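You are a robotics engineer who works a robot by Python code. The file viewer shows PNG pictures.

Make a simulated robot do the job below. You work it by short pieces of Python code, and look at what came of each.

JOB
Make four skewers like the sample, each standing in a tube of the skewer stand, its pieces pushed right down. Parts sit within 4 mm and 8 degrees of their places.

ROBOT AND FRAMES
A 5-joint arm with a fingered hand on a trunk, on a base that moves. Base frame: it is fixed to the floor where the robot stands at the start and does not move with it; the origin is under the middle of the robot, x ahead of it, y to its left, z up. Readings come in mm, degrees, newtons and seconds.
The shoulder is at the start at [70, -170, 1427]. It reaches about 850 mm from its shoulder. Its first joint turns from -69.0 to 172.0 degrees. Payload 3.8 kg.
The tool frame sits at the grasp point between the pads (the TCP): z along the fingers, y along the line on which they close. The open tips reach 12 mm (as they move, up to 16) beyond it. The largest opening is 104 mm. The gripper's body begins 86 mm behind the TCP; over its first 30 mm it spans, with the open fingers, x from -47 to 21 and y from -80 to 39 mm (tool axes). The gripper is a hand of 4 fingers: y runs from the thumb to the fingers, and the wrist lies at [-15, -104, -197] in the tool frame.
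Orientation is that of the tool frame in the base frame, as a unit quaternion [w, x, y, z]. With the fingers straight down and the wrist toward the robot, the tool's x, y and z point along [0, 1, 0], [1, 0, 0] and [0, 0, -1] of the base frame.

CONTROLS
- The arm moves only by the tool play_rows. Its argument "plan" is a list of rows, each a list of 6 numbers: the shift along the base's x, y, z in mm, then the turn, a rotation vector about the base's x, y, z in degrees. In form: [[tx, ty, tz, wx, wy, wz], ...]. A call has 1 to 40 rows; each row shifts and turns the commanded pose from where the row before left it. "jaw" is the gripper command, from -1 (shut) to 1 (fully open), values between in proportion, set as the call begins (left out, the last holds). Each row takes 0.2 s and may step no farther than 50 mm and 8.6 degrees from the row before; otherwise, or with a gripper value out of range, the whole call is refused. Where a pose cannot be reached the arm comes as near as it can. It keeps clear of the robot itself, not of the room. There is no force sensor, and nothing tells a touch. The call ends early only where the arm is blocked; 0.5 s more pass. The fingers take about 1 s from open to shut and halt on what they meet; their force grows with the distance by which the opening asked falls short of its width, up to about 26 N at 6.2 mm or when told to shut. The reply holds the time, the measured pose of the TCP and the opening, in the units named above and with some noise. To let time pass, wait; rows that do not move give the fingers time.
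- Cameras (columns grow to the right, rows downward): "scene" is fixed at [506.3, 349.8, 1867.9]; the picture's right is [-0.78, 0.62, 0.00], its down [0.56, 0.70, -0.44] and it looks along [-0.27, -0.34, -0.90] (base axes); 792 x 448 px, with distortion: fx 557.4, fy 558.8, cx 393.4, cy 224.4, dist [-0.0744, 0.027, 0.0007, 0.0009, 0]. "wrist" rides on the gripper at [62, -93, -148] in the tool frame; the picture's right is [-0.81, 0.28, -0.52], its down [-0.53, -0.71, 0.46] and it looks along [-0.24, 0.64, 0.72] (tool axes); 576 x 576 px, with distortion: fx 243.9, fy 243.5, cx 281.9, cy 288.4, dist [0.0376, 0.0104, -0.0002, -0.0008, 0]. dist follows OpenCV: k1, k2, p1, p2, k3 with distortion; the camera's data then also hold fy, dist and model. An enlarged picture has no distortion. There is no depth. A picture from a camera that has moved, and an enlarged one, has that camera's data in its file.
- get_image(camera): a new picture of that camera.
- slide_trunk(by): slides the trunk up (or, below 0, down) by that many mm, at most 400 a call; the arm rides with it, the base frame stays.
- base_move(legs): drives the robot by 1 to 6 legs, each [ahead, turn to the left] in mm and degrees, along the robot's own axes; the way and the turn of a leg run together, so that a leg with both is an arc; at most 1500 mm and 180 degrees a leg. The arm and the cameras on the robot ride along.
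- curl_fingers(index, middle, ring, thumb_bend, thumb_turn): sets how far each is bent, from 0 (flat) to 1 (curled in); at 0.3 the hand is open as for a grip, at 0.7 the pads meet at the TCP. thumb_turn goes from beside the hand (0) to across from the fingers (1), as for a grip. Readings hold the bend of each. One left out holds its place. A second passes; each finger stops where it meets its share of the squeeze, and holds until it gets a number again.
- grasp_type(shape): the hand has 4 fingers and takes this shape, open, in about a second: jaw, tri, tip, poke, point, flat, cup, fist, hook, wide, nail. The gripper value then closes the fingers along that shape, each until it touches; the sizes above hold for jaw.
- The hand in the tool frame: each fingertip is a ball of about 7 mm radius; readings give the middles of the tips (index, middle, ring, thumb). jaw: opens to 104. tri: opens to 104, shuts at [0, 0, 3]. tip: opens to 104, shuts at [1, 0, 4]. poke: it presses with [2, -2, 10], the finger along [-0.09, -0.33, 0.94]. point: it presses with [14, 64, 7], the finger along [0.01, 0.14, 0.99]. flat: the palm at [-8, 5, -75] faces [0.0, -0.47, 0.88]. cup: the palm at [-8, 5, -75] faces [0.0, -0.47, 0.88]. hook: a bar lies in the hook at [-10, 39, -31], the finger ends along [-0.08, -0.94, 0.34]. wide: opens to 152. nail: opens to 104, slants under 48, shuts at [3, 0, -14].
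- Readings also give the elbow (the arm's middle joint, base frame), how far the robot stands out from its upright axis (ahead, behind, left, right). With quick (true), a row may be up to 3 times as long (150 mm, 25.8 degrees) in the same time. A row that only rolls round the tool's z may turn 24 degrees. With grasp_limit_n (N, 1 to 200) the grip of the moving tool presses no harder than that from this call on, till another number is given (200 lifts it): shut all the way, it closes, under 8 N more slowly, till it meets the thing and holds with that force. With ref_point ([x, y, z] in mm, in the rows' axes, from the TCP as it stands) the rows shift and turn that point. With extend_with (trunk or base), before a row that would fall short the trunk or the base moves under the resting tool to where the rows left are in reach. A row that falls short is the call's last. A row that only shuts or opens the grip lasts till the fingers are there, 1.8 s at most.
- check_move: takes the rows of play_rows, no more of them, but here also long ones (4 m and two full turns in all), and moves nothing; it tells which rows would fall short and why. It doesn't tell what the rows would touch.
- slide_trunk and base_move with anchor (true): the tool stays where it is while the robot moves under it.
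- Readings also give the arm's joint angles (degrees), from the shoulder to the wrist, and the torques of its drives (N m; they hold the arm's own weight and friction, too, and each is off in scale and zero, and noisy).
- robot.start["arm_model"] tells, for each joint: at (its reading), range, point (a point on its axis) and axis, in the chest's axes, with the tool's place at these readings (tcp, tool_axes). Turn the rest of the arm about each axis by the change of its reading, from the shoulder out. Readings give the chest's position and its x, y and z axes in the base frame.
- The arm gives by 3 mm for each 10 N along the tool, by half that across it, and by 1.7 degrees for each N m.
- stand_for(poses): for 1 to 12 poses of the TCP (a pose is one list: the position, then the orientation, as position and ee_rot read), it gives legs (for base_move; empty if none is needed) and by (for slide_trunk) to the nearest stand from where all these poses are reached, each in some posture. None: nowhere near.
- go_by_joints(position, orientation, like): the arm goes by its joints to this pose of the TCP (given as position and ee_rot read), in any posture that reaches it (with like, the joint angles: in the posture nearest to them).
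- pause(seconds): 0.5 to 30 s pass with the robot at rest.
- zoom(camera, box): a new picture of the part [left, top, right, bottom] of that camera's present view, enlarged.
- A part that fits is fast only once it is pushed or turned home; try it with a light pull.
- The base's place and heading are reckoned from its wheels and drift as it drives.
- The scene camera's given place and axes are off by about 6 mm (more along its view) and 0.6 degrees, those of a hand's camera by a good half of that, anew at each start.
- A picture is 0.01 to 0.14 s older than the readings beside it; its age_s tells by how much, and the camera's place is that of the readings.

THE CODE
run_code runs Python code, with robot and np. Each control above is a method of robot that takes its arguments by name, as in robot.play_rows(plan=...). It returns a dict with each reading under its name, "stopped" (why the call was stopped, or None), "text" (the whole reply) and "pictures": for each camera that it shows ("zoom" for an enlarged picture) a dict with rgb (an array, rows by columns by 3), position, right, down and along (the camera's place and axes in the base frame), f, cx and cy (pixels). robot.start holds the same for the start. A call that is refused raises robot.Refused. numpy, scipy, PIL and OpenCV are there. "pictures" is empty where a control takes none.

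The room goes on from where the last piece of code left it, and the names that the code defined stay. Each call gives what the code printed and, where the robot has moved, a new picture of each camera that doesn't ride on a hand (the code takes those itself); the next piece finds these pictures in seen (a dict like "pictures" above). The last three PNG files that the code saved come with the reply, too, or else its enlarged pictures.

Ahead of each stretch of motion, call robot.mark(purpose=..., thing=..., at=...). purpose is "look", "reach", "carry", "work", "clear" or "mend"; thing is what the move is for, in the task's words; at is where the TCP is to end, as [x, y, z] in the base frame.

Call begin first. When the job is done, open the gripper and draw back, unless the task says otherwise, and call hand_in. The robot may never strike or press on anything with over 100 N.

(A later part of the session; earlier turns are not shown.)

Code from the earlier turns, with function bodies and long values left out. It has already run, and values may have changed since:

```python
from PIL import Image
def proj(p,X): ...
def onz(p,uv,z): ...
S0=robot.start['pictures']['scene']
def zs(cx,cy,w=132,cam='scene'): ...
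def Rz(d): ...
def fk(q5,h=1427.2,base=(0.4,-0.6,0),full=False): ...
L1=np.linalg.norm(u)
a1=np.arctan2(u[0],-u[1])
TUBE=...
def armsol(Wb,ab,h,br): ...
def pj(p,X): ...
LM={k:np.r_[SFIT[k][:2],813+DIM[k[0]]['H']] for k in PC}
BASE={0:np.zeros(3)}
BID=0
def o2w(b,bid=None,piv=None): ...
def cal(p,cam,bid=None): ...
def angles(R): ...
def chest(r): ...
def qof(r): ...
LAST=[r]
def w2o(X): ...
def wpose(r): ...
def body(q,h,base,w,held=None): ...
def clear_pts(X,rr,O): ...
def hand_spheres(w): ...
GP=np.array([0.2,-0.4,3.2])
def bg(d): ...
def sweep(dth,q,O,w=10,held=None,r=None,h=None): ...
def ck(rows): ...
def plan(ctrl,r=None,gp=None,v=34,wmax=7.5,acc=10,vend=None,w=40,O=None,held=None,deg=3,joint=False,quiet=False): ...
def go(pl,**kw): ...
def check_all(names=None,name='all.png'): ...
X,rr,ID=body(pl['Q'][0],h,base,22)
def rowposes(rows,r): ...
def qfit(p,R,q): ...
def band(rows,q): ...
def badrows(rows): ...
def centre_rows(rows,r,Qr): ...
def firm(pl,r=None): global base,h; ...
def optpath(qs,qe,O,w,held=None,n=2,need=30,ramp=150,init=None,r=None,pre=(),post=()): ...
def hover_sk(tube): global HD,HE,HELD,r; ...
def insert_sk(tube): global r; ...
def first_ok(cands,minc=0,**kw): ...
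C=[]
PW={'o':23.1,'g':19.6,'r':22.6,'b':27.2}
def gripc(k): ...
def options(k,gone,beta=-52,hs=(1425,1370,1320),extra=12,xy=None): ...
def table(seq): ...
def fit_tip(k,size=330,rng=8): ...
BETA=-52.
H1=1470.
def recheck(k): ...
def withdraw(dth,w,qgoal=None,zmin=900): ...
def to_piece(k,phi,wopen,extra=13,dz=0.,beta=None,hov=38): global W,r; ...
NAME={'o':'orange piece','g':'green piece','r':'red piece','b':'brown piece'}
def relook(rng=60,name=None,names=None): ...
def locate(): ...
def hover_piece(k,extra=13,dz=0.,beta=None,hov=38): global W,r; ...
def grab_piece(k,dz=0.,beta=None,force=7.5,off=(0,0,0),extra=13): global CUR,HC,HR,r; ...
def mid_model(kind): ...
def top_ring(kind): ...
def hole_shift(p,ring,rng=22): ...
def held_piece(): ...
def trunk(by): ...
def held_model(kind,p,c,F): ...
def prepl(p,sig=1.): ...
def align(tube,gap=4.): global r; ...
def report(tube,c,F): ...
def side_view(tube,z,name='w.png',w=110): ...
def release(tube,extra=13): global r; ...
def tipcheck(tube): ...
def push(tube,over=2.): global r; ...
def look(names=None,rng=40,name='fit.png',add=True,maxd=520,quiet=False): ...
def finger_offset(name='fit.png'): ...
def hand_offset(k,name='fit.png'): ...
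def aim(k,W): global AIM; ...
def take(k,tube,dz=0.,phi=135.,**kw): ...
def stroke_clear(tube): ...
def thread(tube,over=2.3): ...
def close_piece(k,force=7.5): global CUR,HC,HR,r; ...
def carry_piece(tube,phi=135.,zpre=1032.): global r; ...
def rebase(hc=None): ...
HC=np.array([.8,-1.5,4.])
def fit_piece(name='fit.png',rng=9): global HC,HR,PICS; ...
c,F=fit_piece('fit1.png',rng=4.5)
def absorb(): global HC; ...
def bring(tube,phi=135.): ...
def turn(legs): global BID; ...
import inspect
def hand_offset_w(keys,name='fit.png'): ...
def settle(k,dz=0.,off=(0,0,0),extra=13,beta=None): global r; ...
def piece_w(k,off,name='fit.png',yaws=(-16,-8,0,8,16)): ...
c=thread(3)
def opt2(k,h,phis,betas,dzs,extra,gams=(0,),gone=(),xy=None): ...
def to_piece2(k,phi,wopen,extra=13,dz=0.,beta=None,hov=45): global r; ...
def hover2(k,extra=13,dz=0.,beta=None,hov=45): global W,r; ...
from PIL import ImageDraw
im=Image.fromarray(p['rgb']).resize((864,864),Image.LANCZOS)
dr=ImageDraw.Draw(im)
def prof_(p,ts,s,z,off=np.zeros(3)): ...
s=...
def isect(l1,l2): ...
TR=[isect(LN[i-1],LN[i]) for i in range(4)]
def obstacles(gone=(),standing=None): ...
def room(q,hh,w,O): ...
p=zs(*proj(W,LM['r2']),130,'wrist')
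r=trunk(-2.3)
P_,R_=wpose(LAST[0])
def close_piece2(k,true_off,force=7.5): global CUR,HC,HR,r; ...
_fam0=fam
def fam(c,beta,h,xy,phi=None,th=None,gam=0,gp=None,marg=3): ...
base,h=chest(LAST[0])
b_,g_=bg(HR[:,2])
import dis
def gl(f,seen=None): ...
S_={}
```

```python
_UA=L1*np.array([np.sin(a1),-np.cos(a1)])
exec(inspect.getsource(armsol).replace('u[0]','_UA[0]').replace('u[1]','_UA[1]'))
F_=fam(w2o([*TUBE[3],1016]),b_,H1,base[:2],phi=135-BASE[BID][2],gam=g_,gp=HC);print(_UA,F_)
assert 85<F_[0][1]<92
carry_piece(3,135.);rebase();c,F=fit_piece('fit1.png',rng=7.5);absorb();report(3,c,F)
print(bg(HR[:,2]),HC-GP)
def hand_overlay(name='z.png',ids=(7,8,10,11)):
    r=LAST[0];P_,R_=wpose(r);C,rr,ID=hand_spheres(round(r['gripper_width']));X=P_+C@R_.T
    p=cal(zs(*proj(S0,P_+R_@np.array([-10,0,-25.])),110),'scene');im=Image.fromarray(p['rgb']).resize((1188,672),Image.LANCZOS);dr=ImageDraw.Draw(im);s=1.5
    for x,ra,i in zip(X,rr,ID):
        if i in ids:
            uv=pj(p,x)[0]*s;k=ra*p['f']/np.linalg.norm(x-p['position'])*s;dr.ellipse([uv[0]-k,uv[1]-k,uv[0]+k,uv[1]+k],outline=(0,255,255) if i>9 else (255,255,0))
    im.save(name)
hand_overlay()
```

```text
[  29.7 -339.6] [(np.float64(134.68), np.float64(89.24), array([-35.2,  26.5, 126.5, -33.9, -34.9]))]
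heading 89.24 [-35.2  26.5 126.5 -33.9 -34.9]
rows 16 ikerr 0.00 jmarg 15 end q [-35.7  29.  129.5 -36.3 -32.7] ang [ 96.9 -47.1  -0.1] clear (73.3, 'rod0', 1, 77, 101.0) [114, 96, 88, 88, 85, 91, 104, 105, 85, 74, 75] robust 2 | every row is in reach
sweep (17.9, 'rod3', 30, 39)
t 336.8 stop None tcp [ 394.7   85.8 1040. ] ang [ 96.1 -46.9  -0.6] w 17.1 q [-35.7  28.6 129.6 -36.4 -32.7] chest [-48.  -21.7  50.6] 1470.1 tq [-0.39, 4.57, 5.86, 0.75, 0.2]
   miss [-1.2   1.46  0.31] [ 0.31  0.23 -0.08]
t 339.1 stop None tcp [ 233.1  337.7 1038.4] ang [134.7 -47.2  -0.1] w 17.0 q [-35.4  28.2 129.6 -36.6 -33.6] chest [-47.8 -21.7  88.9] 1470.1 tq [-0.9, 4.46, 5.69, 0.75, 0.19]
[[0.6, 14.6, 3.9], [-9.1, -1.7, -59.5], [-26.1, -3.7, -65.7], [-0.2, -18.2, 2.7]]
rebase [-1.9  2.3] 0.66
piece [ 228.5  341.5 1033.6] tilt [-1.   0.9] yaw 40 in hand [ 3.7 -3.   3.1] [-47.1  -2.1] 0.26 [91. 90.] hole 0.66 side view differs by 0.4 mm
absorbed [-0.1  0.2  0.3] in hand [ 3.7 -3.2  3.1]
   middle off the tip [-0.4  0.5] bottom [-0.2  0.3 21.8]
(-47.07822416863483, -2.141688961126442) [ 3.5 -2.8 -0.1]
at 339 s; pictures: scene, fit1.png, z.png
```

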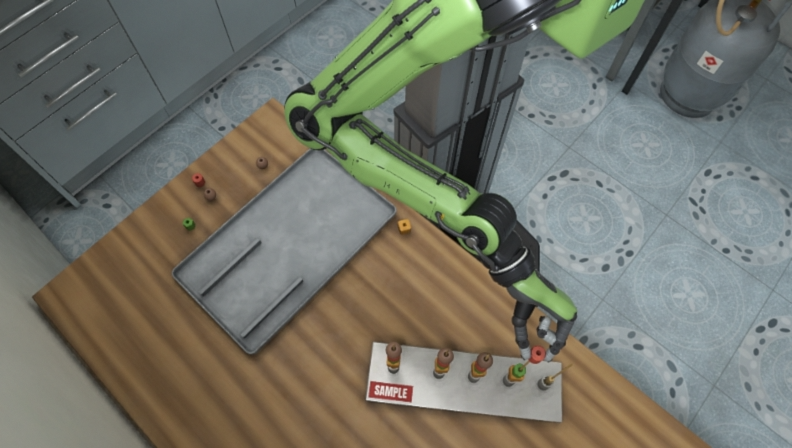

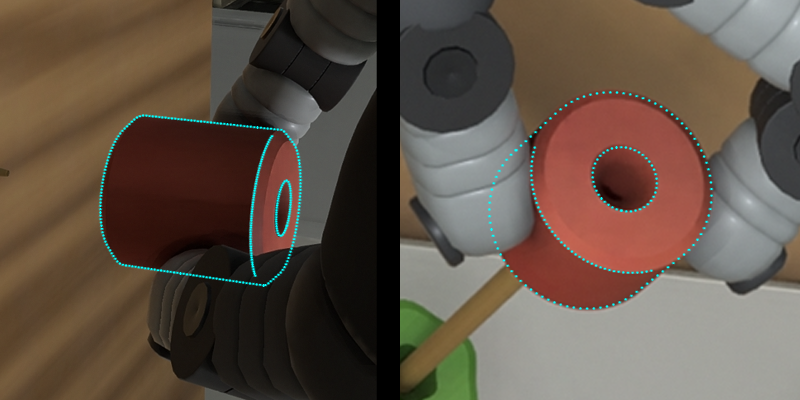

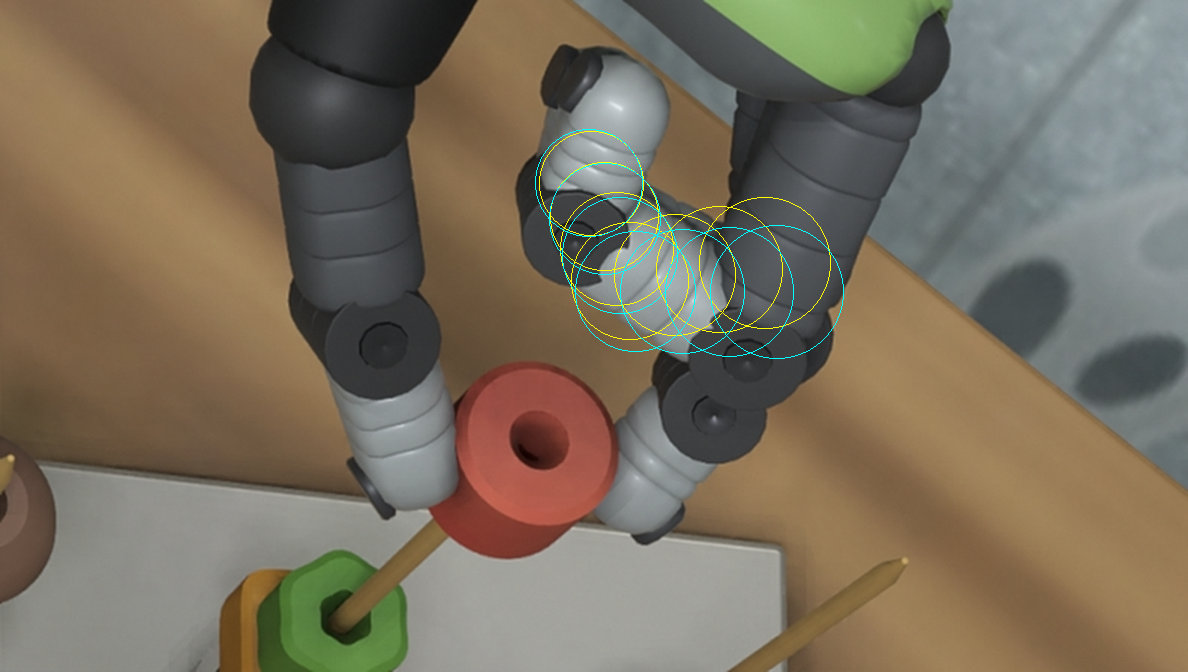

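```python
d,b=align(3)
print(d,b)
c=thread(3)
```

```text
rows 4 ikerr 0.00 jmarg 15 end q [-35.5  26.5 125.4 -31.3 -34.3] ang [133.4 -47.1  -2.1] clear (16.1, 'rod3', 3, 80, 209.8) [32, 30, 28, 27, 25, 23, 22, 20, 19, 17, 16] robust 2 | every row is in reach
t 340.3 stop None tcp [ 231.9  337.  1020.4] ang [133.2 -47.3  -2.1] w 17.6 q [-35.6  26.  125.8 -31.6 -35. ] chest [-46.7 -21.5  88.9] 1469.0 tq [-0.48, 4.54, 5.93, 0.67, 0.21]
   miss [-1.67 -0.11 -0.62] [ 0.11 -0.21  0.1 ]
[[0.6, 14.6, 3.9], [-9.1, -1.7, -59.5], [-26.1, -3.7, -65.7], [0.4, -16.0, 2.5]]
piece [ 227.3  340.9 1015.5] tilt [-0.4 -0.4] yaw 40 in hand [ 3.7 -3.2  3.2] [-46.7  -2. ] 0.26 [91. 92.] hole 0.67 side view differs by 0.2 mm
   middle off the tip [-1.6 -0.1] bottom [-1.5  0.   3.7]
[-1.6 -0.1] [-1.5  0.   3.7]
off 1.6 room (13.3, 'stack2', 4, 0)
t 341.8 stop None tcp [232.4 337.6 939.2] ang [133.2 -47.3  -2.2] w 17.6 q [-35.6  26.5 126.1 -31.8 -34.5] chest [-47.5 -21.8  88.9] 1384.8 tq [-1.86, 3.16, 4.4, 0.31, 0.17]
[[0.6, 14.6, 3.9], [-9.1, -1.7, -59.5], [-26.1, -3.7, -65.7], [0.6, -18.0, 2.5]]
piece [227.5 341.1 932.5] tilt [-0.8 -0.1] yaw 39 in hand [ 5.3 -3.4  4. ] [-46.7  -2.9] 0.25 [90. 88.] hole 0.55 side view differs by 0.4 mm
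at 342 s; pictures: scene, fit.png, w.png
```

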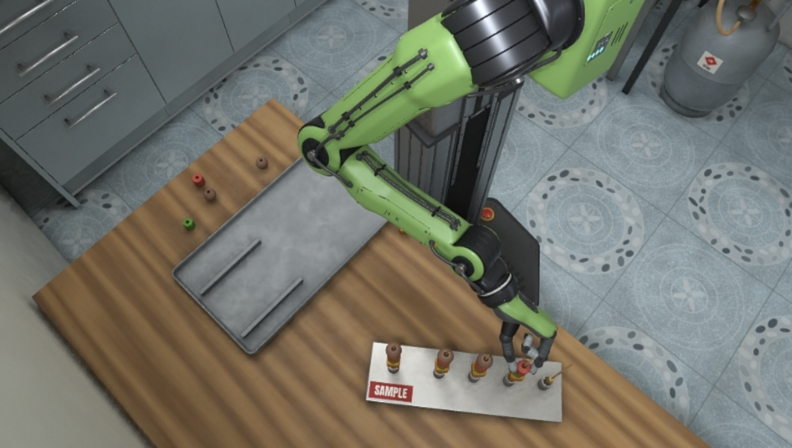

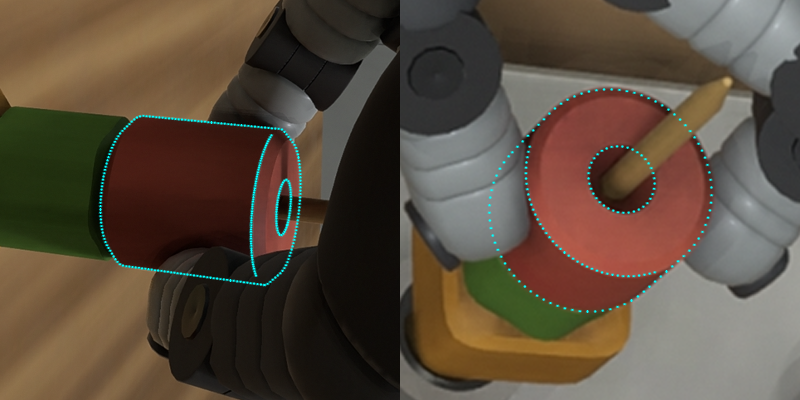

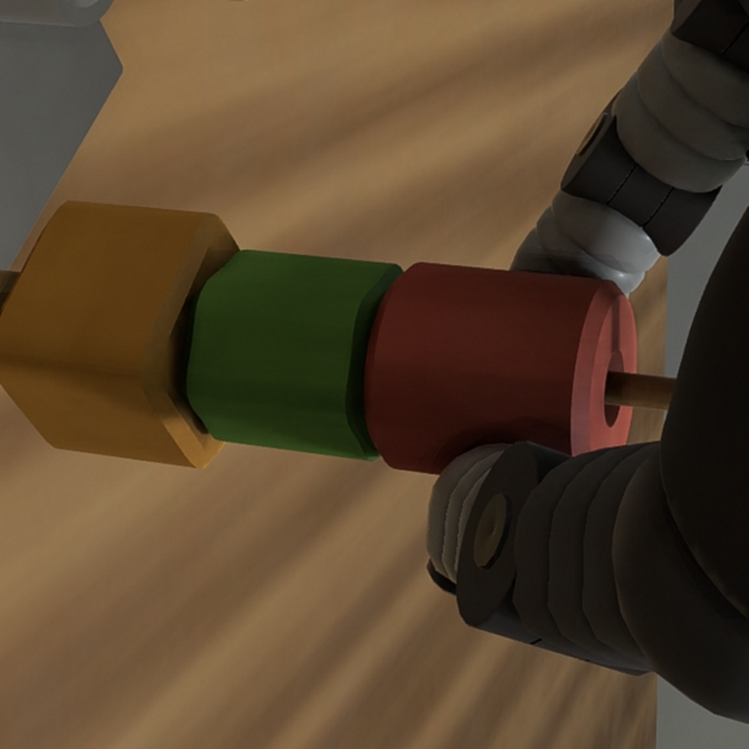

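```python
base,h=chest(LAST[0])
for o in opt2('b1',h-42,range(60,130,5),(-52,),(0,),12): print(o)
print()
for o in opt2('b1',h,range(60,130,5),(-52,),(0,),12): print(o)
```

```text
(8.7, 'r1', 3, 'tab 4.9', -52, 0, 0, 60, 16, array([-26.5,  42.3,  86.6,  -0.6, -21. ]))
(6.6, 'r1', 3, 'tab 4.9', -52, 0, 0, 65, 18, array([-29.4,  45.4,  84.3,   5.6, -19.3]))
(4.7, 'r1', 3, 'tab 4.9', -52, 0, 0, 70, 20, array([-31.8,  48. ,  81.6,  11.9, -18.3]))
(2.9, 'r1', 3, 'tab 4.9', -52, 0, 0, 75, 22, array([-34. ,  50.2,  78.5,  18.4, -17.8]))
(1.6, 'r1', 3, 'tab 4.9', -52, 0, 0, 80, 24, array([-36. ,  51.9,  74.8,  25.2, -17.8]))
(0.3, 'r1', 3, 'tab 4.9', -52, 0, 0, 85, 27, array([-37.7,  53.2,  70.6,  32.1, -18.1]))
(-1.3, 'r1', 3, 'tab 4.9', -52, 0, 0, 90, 29, array([-39.3,  54. ,  65.8,  39.4, -18.8]))
(-3.3, 'r1', 3, 'tab 4.9', -52, 0, 0, 95, 32, array([-40.7,  54.3,  60. ,  47.1, -19.8]))
(-5.7, 'r1', 3, 'tab 4.9', -52, 0, 0, 100, 36, array([-41.7,  53.7,  52.8,  55.7, -21.1]))
(-8.6, 'r1', 4, 'tab 4.9', -52, 0, 0, 105, 42, array([-42.1,  51.7,  42.1,  66.3, -22.8]))

(8.7, 'r1', 3, 'tab 4.9', -52, 0, 0, 60, 19, array([-23.6,  37.7,  75.8,   6.7, -24.7]))
(6.6, 'r1', 3, 'tab 4.9', -52, 0, 0, 65, 21, array([-26.5,  40.6,  73.2,  12.8, -22.9]))
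(4.6, 'r1', 3, 'tab 4.9', -52, 0, 0, 70, 24, array([-29. ,  42.8,  70.1,  19.3, -21.7]))
(2.9, 'r1', 3, 'tab 4.9', -52, 0, 0, 75, 27, array([-31.1,  44.6,  66.2,  26.1, -21.1]))
(1.5, 'r1', 3, 'tab 4.9', -52, 0, 0, 80, 29, array([-32.9,  45.9,  61.6,  33.2, -21. ]))
(0.2, 'r1', 3, 'tab 4.9', -52, 0, 0, 85, 33, array([-34.4,  46.6,  56. ,  41. , -21.3]))
(-1.3, 'r1', 3, 'tab 4.9', -52, 0, 0, 90, 36, array([-35.4,  46.7,  48.6,  49.7, -21.9]))
(-3.3, 'r1', 3, 'tab 4.9', -52, 0, 0, 95, 42, array([-35.3,  45.5,  37.4,  60.7, -22.8]))
at 342 s; pictures: none, as the robot has not moved
```

```python
for o in opt2('b1',h-42,range(25,65,5),(-52,),(0,),12): print(o)
print()
for o in opt2('b1',h,range(25,65,5),(-52,),(0,),12): print(o)
```

```text
(20.3, 'r1', 3, 'tab 4.8', -52, 0, 0, 35, -7, array([ -0.8,   8.6,  84.9, -23.9, -54.9]))
(17.9, 'r1', 3, 'tab 4.8', -52, 0, 0, 40, 2, array([ -8.3,  20.2,  88.6, -21.3, -41.7]))
(15.5, 'r1', 3, 'tab 4.9', -52, 0, 0, 45, 8, array([-14.3,  28.1,  89.7, -17.1, -33.2]))
(13.2, 'r1', 3, 'tab 4.9', -52, 0, 0, 50, 11, array([-19.2,  34. ,  89.4, -12. , -27.5]))
(10.9, 'r1', 3, 'tab 4.9', -52, 0, 0, 55, 14, array([-23.2,  38.6,  88.3,  -6.5, -23.7]))
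(8.7, 'r1', 3, 'tab 4.9', -52, 0, 0, 60, 16, array([-26.5,  42.3,  86.6,  -0.6, -21. ]))

(20.3, 'r1', 3, 'tab 4.8', -52, 0, 0, 35, -7, array([  1.7,   7.1,  73.5, -14.9, -56.6]))
(17.9, 'r1', 3, 'tab 4.8', -52, 0, 0, 40, 2, array([ -5.4,  17.2,  77.7, -13. , -45. ]))
(15.5, 'r1', 3, 'tab 4.9', -52, 0, 0, 45, 8, array([-11.3,  24.5,  79. ,  -9.2, -36.9]))
(13.2, 'r1', 3, 'tab 4.9', -52, 0, 0, 50, 12, array([-16.1,  30. ,  78.8,  -4.5, -31.3]))
(10.9, 'r1', 3, 'tab 4.9', -52, 0, 0, 55, 16, array([-20.2,  34.3,  77.6,   0.9, -27.4]))
(8.7, 'r1', 3, 'tab 4.9', -52, 0, 0, 60, 19, array([-23.6,  37.7,  75.8,   6.7, -24.7]))
at 342 s; pictures: none, as the robot has not moved
```

```python
def to_piece3(k,phi,wopen,extra=13,dz=0.,beta=None,hov=38):
    global r
    beta=beta or BETA;r=LAST[0];base,h=chest(r);g=gripc(k)+[0,0,dz]
    F=[f for f in fam(w2o(g),beta,h,base[:2],phi=phi-BASE[BID][2]) if f[2][1]>-3];print(F);dth=F[0][1]-base[2]
    pl=withdraw(dth,wopen,F[0][2]);robot.mark(purpose='clear',thing='skewer',at=[float(v) for v in pl['p']]);r=go(pl)
    assert sweep(dth,qof(r),obstacles(),w=wopen)[0]>22
    robot.mark(purpose='reach',thing=NAME[k[0]],at=[float(v) for v in w2o(g)])
    r=turn([[0,round(dth,1)]]);relook()
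    hover2(k,extra,dz,beta,hov)
print(recheck('b1'),recheck('r1'),recheck('b3'))
w=release(3,extra=11)
to_piece3('b1',50,w,extra=12,dz=-.3)
AIM=hand_offset_w(['b1','r1','g2'])
```

```text
scene b1 [-0.  -0.1  0. ] 0.92 2.7
scene r1 [ 0.1  0.2 -0. ] 1.0 4.5
scene b3 [ 0.1  0.  -0. ] 1.0 3.4
True True True
t 343.3 stop None tcp [232.8 337.3 936.6] ang [133.1 -47.1  -2. ] w 34.2 q [-35.6  26.4 125.8 -31.7 -34.6] chest [-47.2 -21.6  88.9] 1384.7 tq [-0.7, 4.07, 5.89, 0.66, 0.16]
[(np.float64(49.67), np.float64(12.29), array([-16.1,  30. ,  78.8,  -4.4, -31.3]))]
withdraw -4 390 909.2685808652781 [-48.8  25.2 122.6 -11.8 -46. ] sweep (36.6, 'stack2', 3, -1) (-1.0, 'stack3', 3, 2, 100.8) [-1, 0, 2, 6, 11, 14, 17, 21, 27, 31, 37] 2
t 344.9 stop None tcp [211.5 265.9 911.6] ang [145.2 -51.8  -0.1] w 35.2 q [-49.   25.5 122.9 -11.9 -45.7] chest [-47.  -21.6  88.9] 1384.7 tq [-3.77, 3.33, 5.63, 0.71, 0.2]
   miss [-0.76 -0.41  0.2 ] [-0.12  0.14  0.12]
t 348.5 stop None tcp [ 291.7 -206.3  912.5] ang [ 68.5 -51.8  -0.5] w 35.2 q [-48.9  25.4 122.8 -11.8 -45.7] chest [-47.6 -21.9  12.5] 1384.7 tq [-3.24, 2.49, 5.69, 0.67, 0.15]
seen [('g2', True), ('r1', True), ('b1', True), ('b3', True)]
base [-1.55  1.29  0.08] res 0.9
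rows 12 ikerr 0.00 jmarg 17 end q [-20.4  34.4  88.8 -10.  -27.3] ang [ 51.6 -52.   -0. ] clear (22.7, 'b1', 3, 79, 41.7) [100, 83, 67, 53, 42, 36, 31, 25, 30, 26, 23] robust 2 | every row is in reach
t 351.4 stop None tcp [ 462.7 -347.7  851.7] ang [ 51.7 -51.9   0.3] w 37.5 q [-20.2  34.2  88.8 -10.4 -27.7] chest [-47.4 -22.   12.5] 1384.7 tq [3.23, 7.13, 4.4, 0.56, 0.13]
   miss [-0.64  0.82 -1.37] [-0.12  0.16 -0.02]
[[-0.4, 25.8, 3.6], [-8.8, -4.6, -47.4], [-24.6, -7.3, -55.3], [-0.5, -28.7, 3.7]]
seen [('g2', True), ('r1', True), ('b1', True)]
base [-0.21  0.29  0.12] res 1.0
b1 dist 198 [ 0.1 -0.   0.2] [np.float64(0.83)]
r1 dist 211 [ 0.1 -0.4  0.6] [np.float64(0.99)]
g2 dist 264 [0.2 0.2 0.8] [np.float64(1.0)]
hand offset [-0.7  0.1  0.6] [('b1', 0.1), ('r1', 0.3), ('g2', 0.4)]
at 351 s; pictures: scene, look.png, fit.png
```

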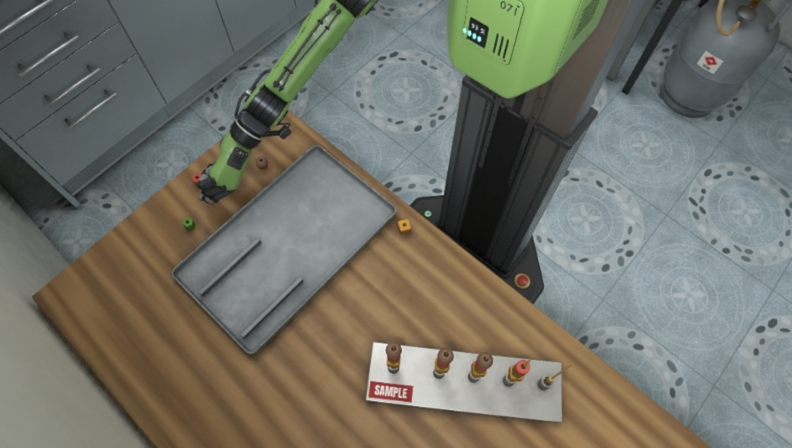

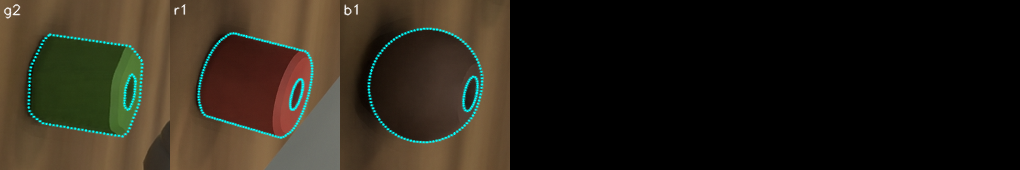

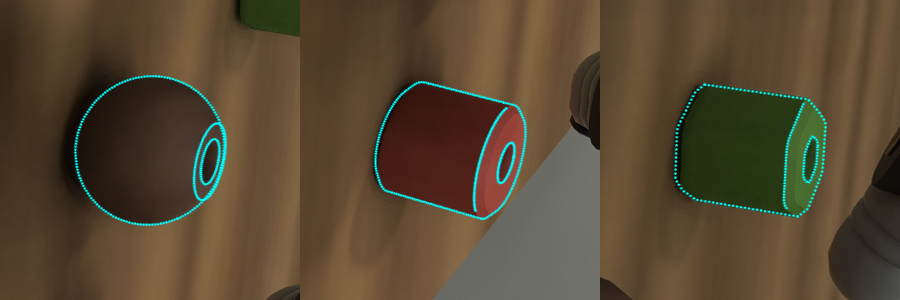

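```python
def descend(k,dz=0.,extra=13,beta=None,refs=()):
    global r,AIM
    beta=beta or BETA;g=gripc(k)+[0,0,dz];w=round(PW[k[0]]+extra)
    pl=firm(plan([np.r_[g-AIM*.8+[0,0,18],beta],np.r_[g-AIM*.8,beta]],O=obstacles([k]),w=w,vend=5))
    robot.mark(purpose='reach',thing=NAME[k[0]],at=[float(v) for v in pl['p']])
    r=go(pl);AIM=hand_offset_w([k]+list(refs),'fit.png');P_,R_=wpose(r);f=np.array(r['fingertips']);d=P_+R_@(f[0]+f[3])/2+AIM-g
    ph=angles(R_)[0];e=Rz(-ph)@d;print('off: along the pinch, across, up',e);return e
e=descend('b1',dz=-.3,extra=12,refs=('r1','g2'))
assert abs(e[0])<3.5 and abs(e[1])<2.3 and abs(e[2])<2.3
close_piece('b1');b,g=bg(HR[:,2]);assert abs(b+52)<7 and abs(g)<12 and np.linalg.norm(HC-GP)<5
d,b=bring(3)
```

```text
rows 5 ikerr 0.00 jmarg 46 end q [-16.7  29.6  79.5  -4.4 -31.9] ang [ 50.5 -52.   -0. ] clear (12.5, 'r1', 3, 53, 3.9) [24, 21, 19, 16, 15, 13, 13, 13, 13, 13, 13] robust 2 | every row is in reach
t 352.9 stop None tcp [ 462.7 -347.7  814.4] ang [ 50.5 -52.1   0.4] w 37.5 q [-16.6  29.6  79.5  -4.6 -32. ] chest [-47.3 -21.9  12.5] 1384.7 tq [2.77, 7.22, 5.01, 0.56, 0.18]
   miss [ 0.31  0.15 -0.15] [-0.21  0.09 -0.15]
b1 dist 188 [0.1 0.6 0. ] [np.float64(0.8)]
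r1 dist 202 [0.2 0.4 0.3] [np.float64(0.89)]
g2 dist 255 [0.1 0.9 0.6] [np.float64(0.59)]
hand offset [-0.1  0.6  0.1] [('b1', 0.0), ('r1', 0.3)]
off: along the pinch, across, up [-0.1 -0.9 -0.3]
t 354.4 stop None tcp [ 462.7 -347.8  814.2] ang [ 50.5 -52.1   0.4] w 21.2 q [-16.6  29.6  79.5  -4.6 -32. ] chest [-47.3 -21.9  12.5] 1384.7 tq [2.92, 7.34, 4.73, 0.64, 0.17]
[[-0.1, 16.6, 3.6], [-7.9, -4.3, -52.4], [-24.7, -7.0, -60.6], [0.3, -17.9, 3.6]]
gripped: gap 20.2 tilts [ 0.  -0.3] in hand [-1.  -0.4  3. ] [np.float64(0.65)]
tip 3 [229.2 340.8 999.3] lean [0.2 0.4] 17.4
heading 86.75 [-33.5  17.9 123.8 -29.6 -47.9]
t 355.9 stop None tcp [ 463.1 -347.5  897.6] ang [ 50.4 -52.    0.2] w 21.3 q [-16.5  29.6  79.5  -4.6 -32. ] chest [-47.7 -21.3  12.5] 1468.8 tq [3.16, 7.67, 4.67, 0.61, 0.2]
rows 10 ikerr 0.00 jmarg 17 end q [-34.   19.9 127.2 -32.5 -46.1] ang [ 61.1 -52.1   0.4] clear (64.3, 'r1', 30, 0, 80.4) [64, 82, 87, 91, 101, 115, 132, 149, 165, 183, 203] robust 2 | every row is in reach
sweep (17.9, 'rod3', 30, 74)
t 358.3 stop None tcp [ 372.7 -189.4 1033.2] ang [ 60.6 -51.9   0. ] w 21.3 q [-34.   19.9 127.3 -32.6 -45.8] chest [-48.  -21.3  12.5] 1468.8 tq [-0.35, 2.64, 5.89, 0.8, 0.15]
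   miss [ 0.28 -0.39  0.13] [ 0.28  0.08 -0.09]
t 362.2 stop None tcp [ 223.6  340.6 1033.1] ang [135.3 -51.9   0.1] w 20.6 q [-33.9  19.7 127.2 -32.6 -46. ] chest [-47.6 -21.1  87.2] 1468.8 tq [-0.96, 3.4, 6.24, 0.77, 0.18]
[[0.8, 16.2, 3.8], [-8.2, -2.4, -59.2], [-25.5, -3.9, -66.0], [0.6, -18.8, 3.3]]
rebase [-1.3  0.9] 0.7
piece [ 221.9  345.1 1032.8] tilt [-0.1 -0.5] yaw 85 in hand [-1.5 -0.3  2.5] [-51.5   0.5] 0.3 [76. 86.] hole 0.70 side view differs by 2.7 mm
absorbed [-2.2  0.8  0.9] in hand [-2.1 -2.5  3.2]
   middle off the tip [-7.2  4.2] bottom [-7.2  4.3 21.8]
rows 4 ikerr 0.00 jmarg 17 end q [-34.4  20.4 123.9 -29.3 -45.3] ang [136.  -51.5   0.5] clear (14.6, 'rod3', 3, 80, 204.9) [26, 24, 23, 22, 21, 20, 19, 18, 17, 16, 15] robust 2 | every row is in reach
t 363.3 stop None tcp [ 232.4  334.7 1016.6] ang [135.3 -51.4  -0. ] w 20.1 q [-34.7  21.  123.9 -28.9 -44.5] chest [-47.7 -21.   87.2] 1468.8 tq [-0.14, 3.49, 6.39, 0.65, 0.22]
   miss [ 1.57 -1.64  0.96] [ 0.16  0.34 -0.02]
[[0.8, 16.2, 3.8], [-8.2, -2.4, -59.2], [-25.5, -3.9, -66.0], [0.6, -18.8, 3.3]]
piece [ 229.4  339.6 1013.6] tilt [-0.4 -0.3] yaw 84 in hand [ 0.4 -1.2  4.3] [-50.8  -0.2] 0.33 [72. 84.] hole 0.70 side view differs by 0.1 mm
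   middle off the tip [ 0.2 -1.2] bottom [ 0.3 -1.2  2.6]
at 363 s; pictures: scene, fit0.png, fit1.png, fit.png
```

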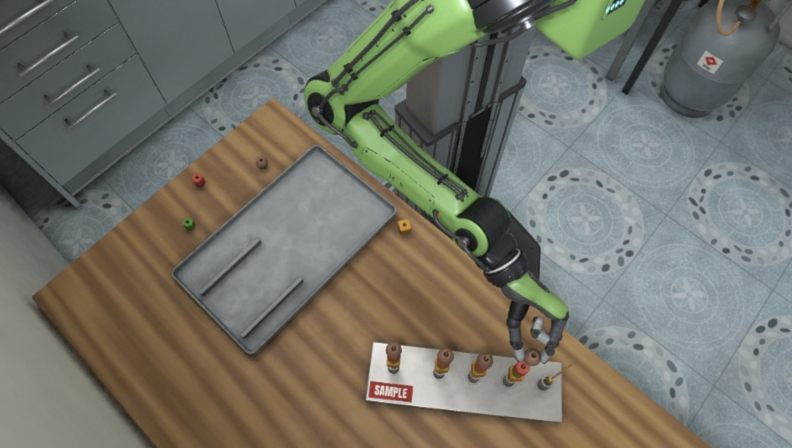

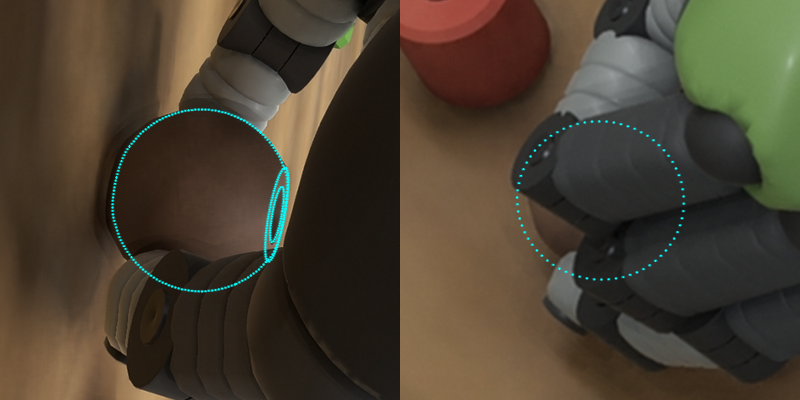

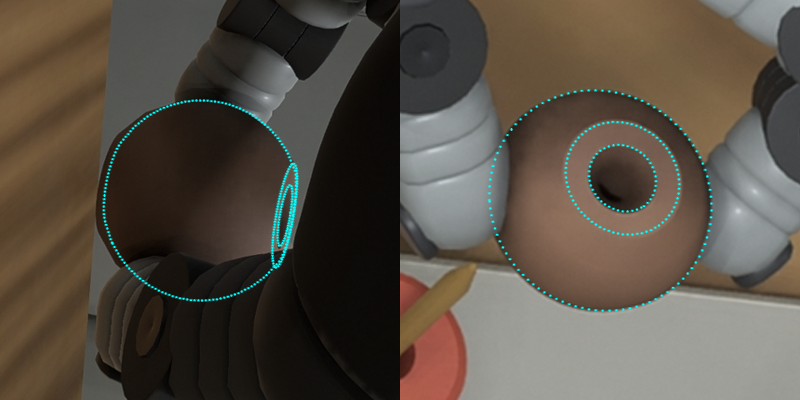

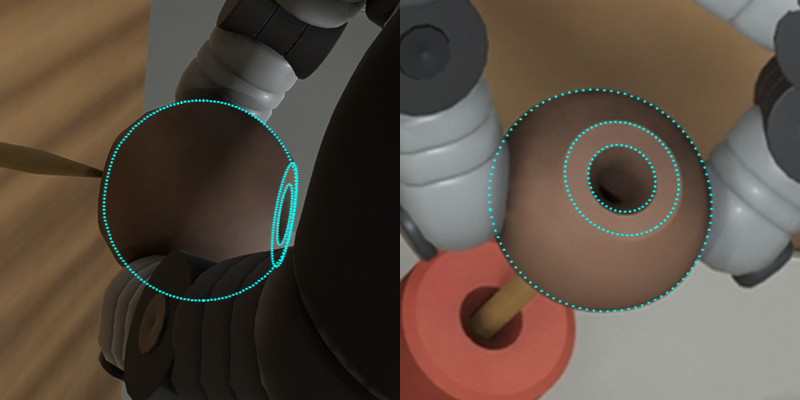

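```python
c=thread(3)
```

```text
off 1.2 room (11.2, 'stack2', 4, 0)
t 364.6 stop None tcp [232.1 335.4 958.8] ang [135.8 -51.5   0.6] w 20.5 q [-34.4  20.8 124.  -29.3 -45. ] chest [-47.7 -21.2  87.2] 1412.0 tq [-1.93, 2.46, 4.74, 0.36, 0.17]
[[0.1, 15.9, 4.4], [-8.2, -2.4, -59.2], [-25.5, -3.9, -66.0], [0.0, -17.5, 3.0]]
piece [229.4 340.7 957.4] tilt [ 0.1 -0.4] yaw 82 in hand [-1.2 -1.2  3.8] [-51.3   1.2] 0.33 [74. 86.] hole 0.54 side view differs by 0.8 mm
at 365 s; pictures: scene, fit.png, w.png
```

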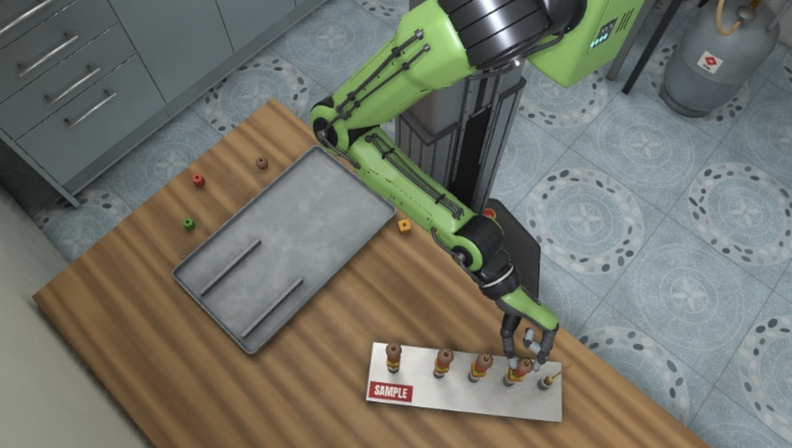

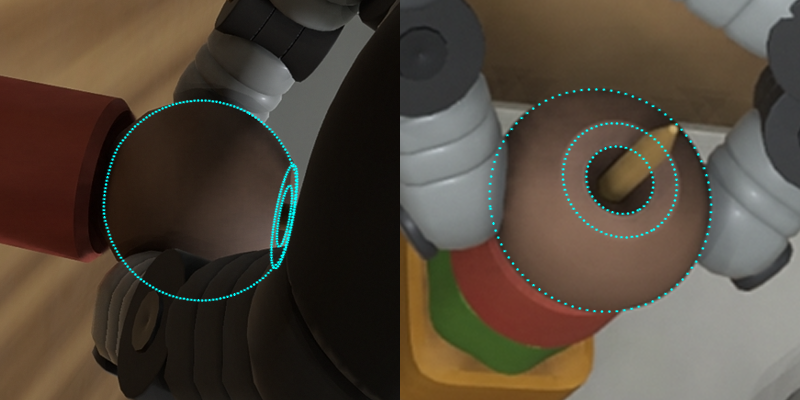

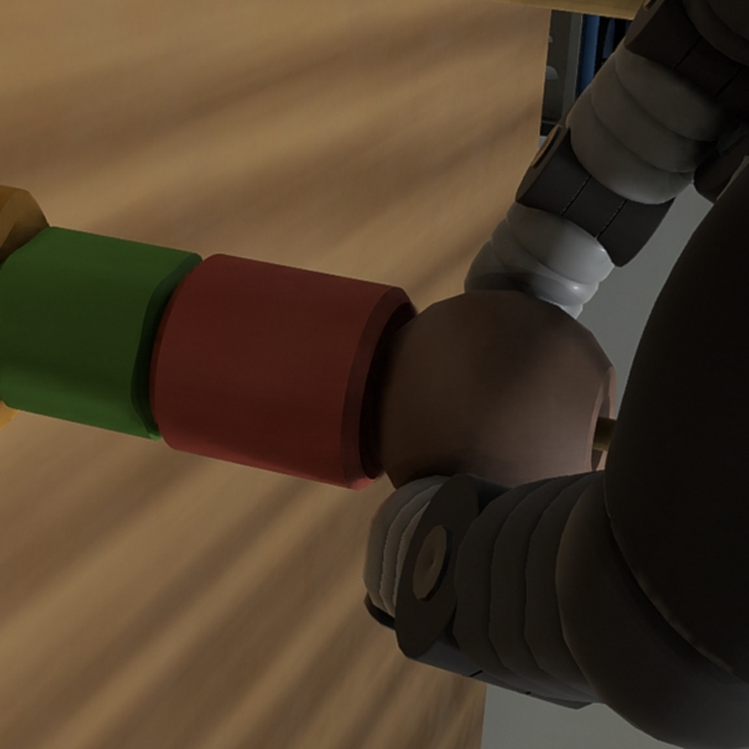

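```python
print(recheck('o4'))
p=cal(zs(*proj(S0,LM['o4']-[0,15,5]),110),'scene');im=Image.fromarray(p['rgb']).resize((1188,672),Image.LANCZOS);dr=ImageDraw.Draw(im)
for aa,bb in [(TR[2],TR[1]),(TR[2],TR[3])]:
    for t in np.arange(0,100,4):
        uv=pj(p,np.r_[aa+(bb-aa)/np.linalg.norm(bb-aa)*t,820.8])[0]*1.5;dr.ellipse([uv[0]-2,uv[1]-2,uv[0]+2,uv[1]+2],fill=(0,255,255))
im.save('z.png')
S1=cal(robot.get_image(camera='scene')['pictures']['scene'],'scene');Image.fromarray(S1['rgb']).resize((1584,896),Image.LANCZOS).save('s.png')
for nm,uv,z in [('table corner R',(273,100),801),('edge',(540,310),801),('edge2',(705,447),801),('far corner',(33,297),801),('gas',(700,110),0),('gas2',(668,90),0),('rack leg',(597,93),0),('cab',(75,205),0),('cab2',(380,10),0)]:print(nm,onz(S1,np.array(uv,float),z))
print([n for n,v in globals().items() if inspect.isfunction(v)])
```

```text
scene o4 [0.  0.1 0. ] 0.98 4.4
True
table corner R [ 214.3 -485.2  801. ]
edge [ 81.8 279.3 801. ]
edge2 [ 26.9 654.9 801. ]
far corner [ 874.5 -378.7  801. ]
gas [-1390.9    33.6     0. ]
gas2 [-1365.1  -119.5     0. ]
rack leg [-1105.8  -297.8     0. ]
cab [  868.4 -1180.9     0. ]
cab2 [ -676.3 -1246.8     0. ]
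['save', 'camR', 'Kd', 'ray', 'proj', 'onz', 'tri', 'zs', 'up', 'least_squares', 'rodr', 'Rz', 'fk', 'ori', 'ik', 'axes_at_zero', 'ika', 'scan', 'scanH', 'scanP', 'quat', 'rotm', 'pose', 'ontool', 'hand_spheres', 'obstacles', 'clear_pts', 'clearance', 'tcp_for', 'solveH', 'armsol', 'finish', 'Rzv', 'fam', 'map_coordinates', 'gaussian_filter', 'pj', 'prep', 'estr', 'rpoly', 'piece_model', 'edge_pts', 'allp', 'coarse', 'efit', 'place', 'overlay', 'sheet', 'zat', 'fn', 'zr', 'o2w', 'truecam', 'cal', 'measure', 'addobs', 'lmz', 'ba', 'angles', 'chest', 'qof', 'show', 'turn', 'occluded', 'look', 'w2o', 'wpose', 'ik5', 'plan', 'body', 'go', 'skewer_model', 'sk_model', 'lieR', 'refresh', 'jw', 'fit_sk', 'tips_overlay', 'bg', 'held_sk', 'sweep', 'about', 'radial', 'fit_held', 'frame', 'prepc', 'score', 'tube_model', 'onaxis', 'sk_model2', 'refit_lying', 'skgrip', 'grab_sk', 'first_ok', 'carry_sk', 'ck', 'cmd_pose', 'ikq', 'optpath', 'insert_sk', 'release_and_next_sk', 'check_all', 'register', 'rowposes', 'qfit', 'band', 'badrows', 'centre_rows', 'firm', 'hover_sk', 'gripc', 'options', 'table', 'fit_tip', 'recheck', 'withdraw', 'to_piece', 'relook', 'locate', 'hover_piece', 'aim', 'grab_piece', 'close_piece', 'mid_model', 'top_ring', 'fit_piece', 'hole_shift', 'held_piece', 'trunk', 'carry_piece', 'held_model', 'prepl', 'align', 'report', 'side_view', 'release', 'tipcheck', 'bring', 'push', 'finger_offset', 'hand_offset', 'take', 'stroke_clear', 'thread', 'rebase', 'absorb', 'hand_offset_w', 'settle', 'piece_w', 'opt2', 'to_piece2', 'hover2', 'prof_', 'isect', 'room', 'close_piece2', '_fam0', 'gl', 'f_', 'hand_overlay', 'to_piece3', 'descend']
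at 365 s; pictures: z.png, s.png
```

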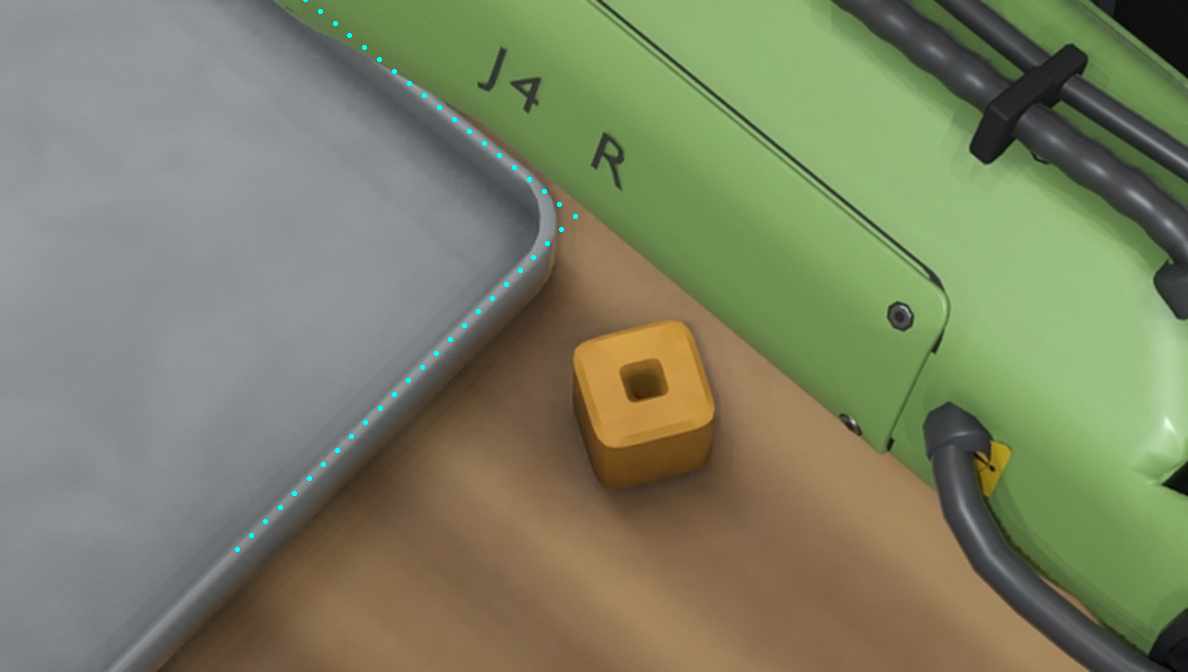

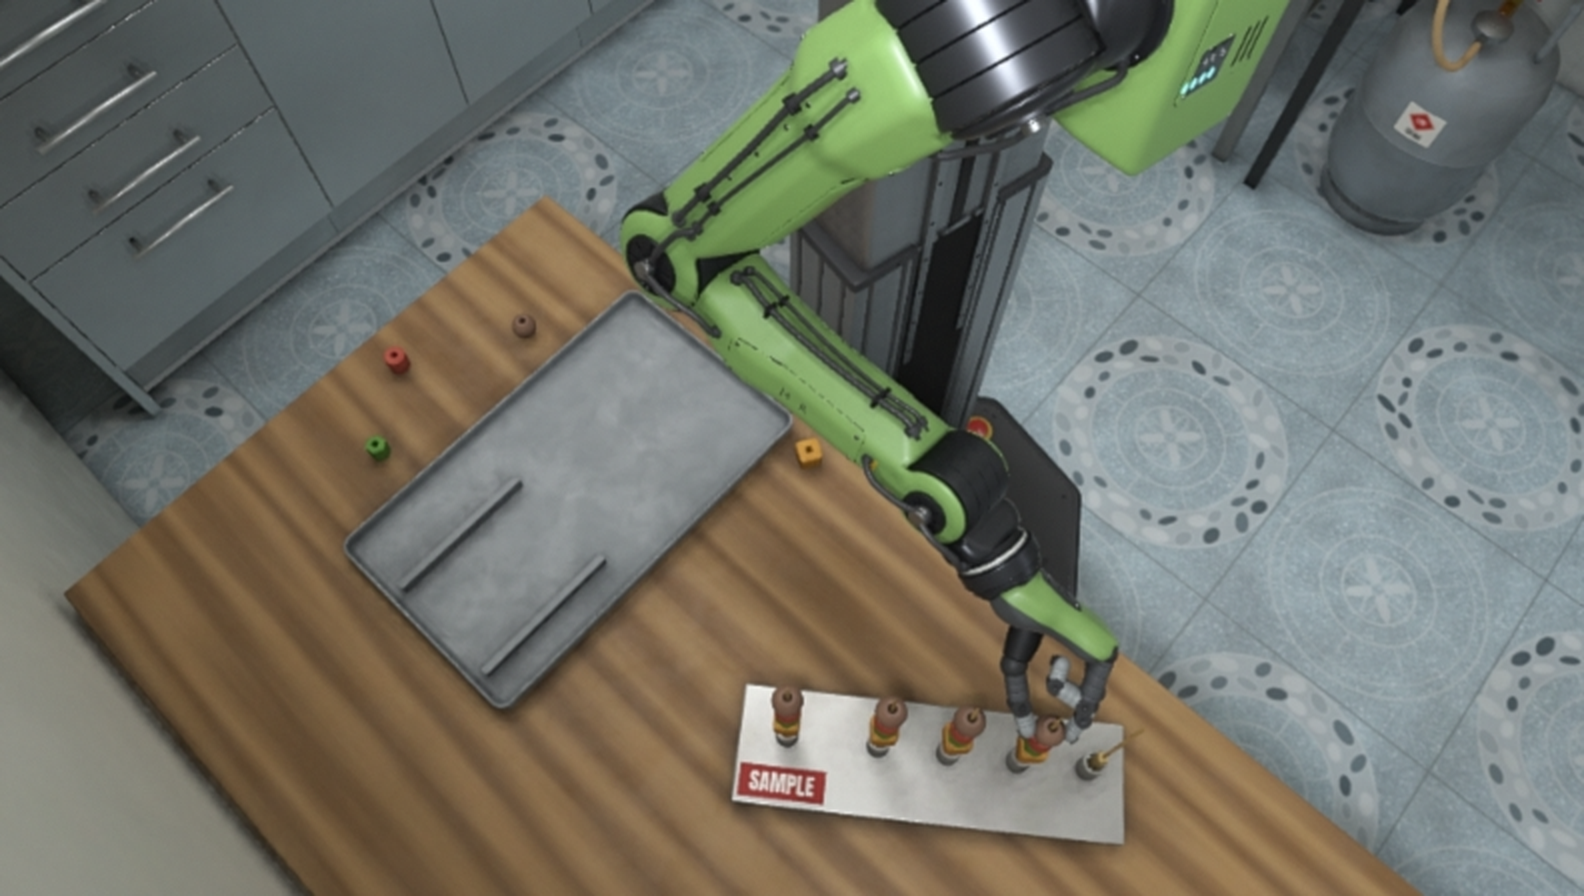

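```python
def rim_round(O):
    "the tray's corner by the last cube is rounded"
    c=TR[2];u1=(TR[1]-c)/np.linalg.norm(TR[1]-c);u3=(TR[3]-c)/np.linalg.norm(TR[3]-c)
    O=[o for o in O if not(o[0]=='rim' and (np.allclose(o[1],c) or np.allclose(o[2],c)))]
    P=[TR[1],c+u1*12,c+(u1+u3)*3.4,c+u3*12,TR[3]]
    return O+[('rim',P[i],P[i+1],1.9,820.8) for i in range(4)]
def edge_dist(xy): return (np.array([214.3,-485.2])-xy)@np.array([.985,.170])
def search(k,phi,h,dz,beta,extra,xs,ys):
    O=rim_round(obstacles([k]));A,t_=o2w(BASE[BID]);out=[]
    for x in xs:
        for y in ys:
            if edge_dist(np.array([x,y]))<176:continue
            for ph,th,q in fam(w2o(gripc(k)+[0,0,dz]),beta,h,(x,y),phi=phi-BASE[BID][2],marg=6):
                if q[1]<6 or q[2]<40:continue
                X,rr,ID=body(q,h,(x,y,th),round(PW[k[0]]+extra));a_,b_=clear_pts(X@A.T+t_,rr,O)
                out.append((round(float(np.hypot(x+48,y+21))),x,y,round(th),q,round(float(b_[0]),1),b_[1],int(ID[b_[2]])))
    return sorted(out,key=lambda o:o[0])
for phi,dz in ((67,.5),(157,.5),(157,4)):
    print(phi,dz)
    for o in search('o4',phi,1412,dz,-52,12,range(-288,-20,30),range(-261,280,30))[:10]:print('  ',o)
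```

```text
67 0.5
   (153, -78, 129, 18, array([-48.3,   7.1,  94.5,  14.4, -59.4]), 5.1, 'rim', 3)
   (162, -108, 129, 18, array([-45. ,   8.7,  94.8,  10.8, -57.8]), 5.1, 'rim', 3)
   (170, -168, 99, 19, array([-37.3,   7.5,  94.6,   3.3, -58. ]), 5.1, 'rim', 3)
   (175, -138, 129, 18, array([-41.6,  10.2,  94.6,   7.7, -56. ]), 5.1, 'rim', 3)
   (182, -78, 159, 16, array([-48.4,  11.6,  93.5,  15.7, -56. ]), 5.1, 'rim', 3)
   (190, -108, 159, 16, array([-45.3,  13.1,  93.7,  12.4, -54.3]), 5.1, 'rim', 3)
   (192, -198, 99, 20, array([-33.7,   9.1,  93.4,   0.8, -56.1]), 5.1, 'rim', 3)
   (192, -168, 129, 18, array([-38.1,  11.8,  93.8,   5. , -54.2]), 5.1, 'rim', 3)
   (201, -228, 69, 21, array([-28.7,   6.5,  92. ,  -2.8, -58.3]), 5.1, 'rim', 3)
   (201, -138, 159, 17, array([-42. ,  14.6,  93.4,   9.5, -52.4]), 5.1, 'rim', 3)
157 0.5
   (67, -108, 9, 105, array([-59.4,   9.9,  46.2,  73.9, -59. ]), -4.7, 'rim', 4)
   (90, -138, -21, 101, array([-59.9,  16.5,  53.7,  67.4, -55.4]), -4.7, 'rim', 4)
   (95, -138, 9, 103, array([-57.6,  13.6,  42. ,  76.5, -56.5]), -4.7, 'rim', 4)
   (120, -168, -21, 99, array([-57.9,  19.9,  49.1,  70.4, -52.8]), -4.7, 'rim', 4)
   (124, -168, -51, 97, array([-58.8,  22.7,  57.9,  62.8, -51.5]), -4.7, 'rim', 4)
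   (124, -78, -141, 101, array([-59.9,  15.9,  80.6,  40.5, -55.7]), -4.7, 'rim', 4)
   (127, -138, -111, 97, array([-59.2,  23. ,  72.4,  48.7, -51.5]), -4.7, 'rim', 4)
   (134, -168, -81, 96, array([-58.5,  24.9,  64.2,  56.5, -50.2]), -4.7, 'rim', 4)
   (134, -108, -141, 99, array([-58.9,  20.4,  78.6,  41.9, -52.9]), -4.7, 'rim', 4)
   (150, -198, -21, 99, array([-54.9,  22.3,  41.4,  75.3, -50.3]), -4.7, 'rim', 4)
157 4
   (95, -138, 9, 102, array([-58.8,  14.1,  44.6,  75.2, -56.5]), -2.1, 'rim', 3)
   (120, -168, -21, 99, array([-58.9,  20.6,  51.4,  69.2, -52.8]), -2.1, 'rim', 3)
   (124, -168, -51, 97, array([-59.5,  23.3,  59.8,  61.7, -51.5]), -2.1, 'rim', 3)
   (127, -138, -111, 97, array([-59.7,  23.6,  73.7,  48. , -51.4]), -2.1, 'rim', 3)
   (134, -168, -81, 96, array([-59.2,  25.5,  65.8,  55.6, -50.1]), -2.1, 'rim', 3)
   (134, -108, -141, 98, array([-59.4,  20.9,  79.8,  41.3, -52.8]), -2.1, 'rim', 3)
   (150, -198, -21, 98, array([-56.2,  23.2,  44.5,  73.5, -50.2]), -2.1, 'rim', 3)
   (150, -168, -111, 95, array([-58.2,  27.3,  70.3,  50.4, -48.7]), -2.1, 'rim', 3)
   (150, -138, -141, 96, array([-58.2,  25.1,  77.2,  43.2, -50. ]), -2.1, 'rim', 3)
   (150, -48, -171, 103, array([-59.2,  13. ,  86.2,  34. , -57.2]), -2.1, 'rim', 3)
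at 365 s; pictures: none, as the robot has not moved
```

```python
p=cal(robot.zoom(camera='scene',box=[370,50,590,174])['pictures']['zoom'],'scene');Image.fromarray(p['rgb']).resize((1584,896),Image.LANCZOS).save('z.png');PZ=p
base,h=chest(LAST[0]);print(base,h)
for z in (700,800,900,1000,1100):
    print(z,[ (Rz(-base[2])@(onz(S1,np.array(uv,float)/2,z)-np.r_[base[:2],0]))[:2].round() for uv in [(792,235),(862,290),(1050,162)]])
```

```text
(np.float64(-47.7), np.float64(-21.2), np.float64(87.21427675376023)) 1412.0
700 [array([-297.,  -32.]), array([-178.,  -10.]), array([-195.,  319.])]
800 [array([-237.,  -75.]), array([-129.,  -55.]), array([-144.,  245.])]
900 [array([-177., -119.]), array([ -79., -101.]), array([-93., 171.])]
1000 [array([-118., -162.]), array([ -29., -146.]), array([-42.,  98.])]
1100 [array([ -58., -206.]), array([  20., -191.]), array([10., 24.])]
at 365 s; pictures: z.png
```

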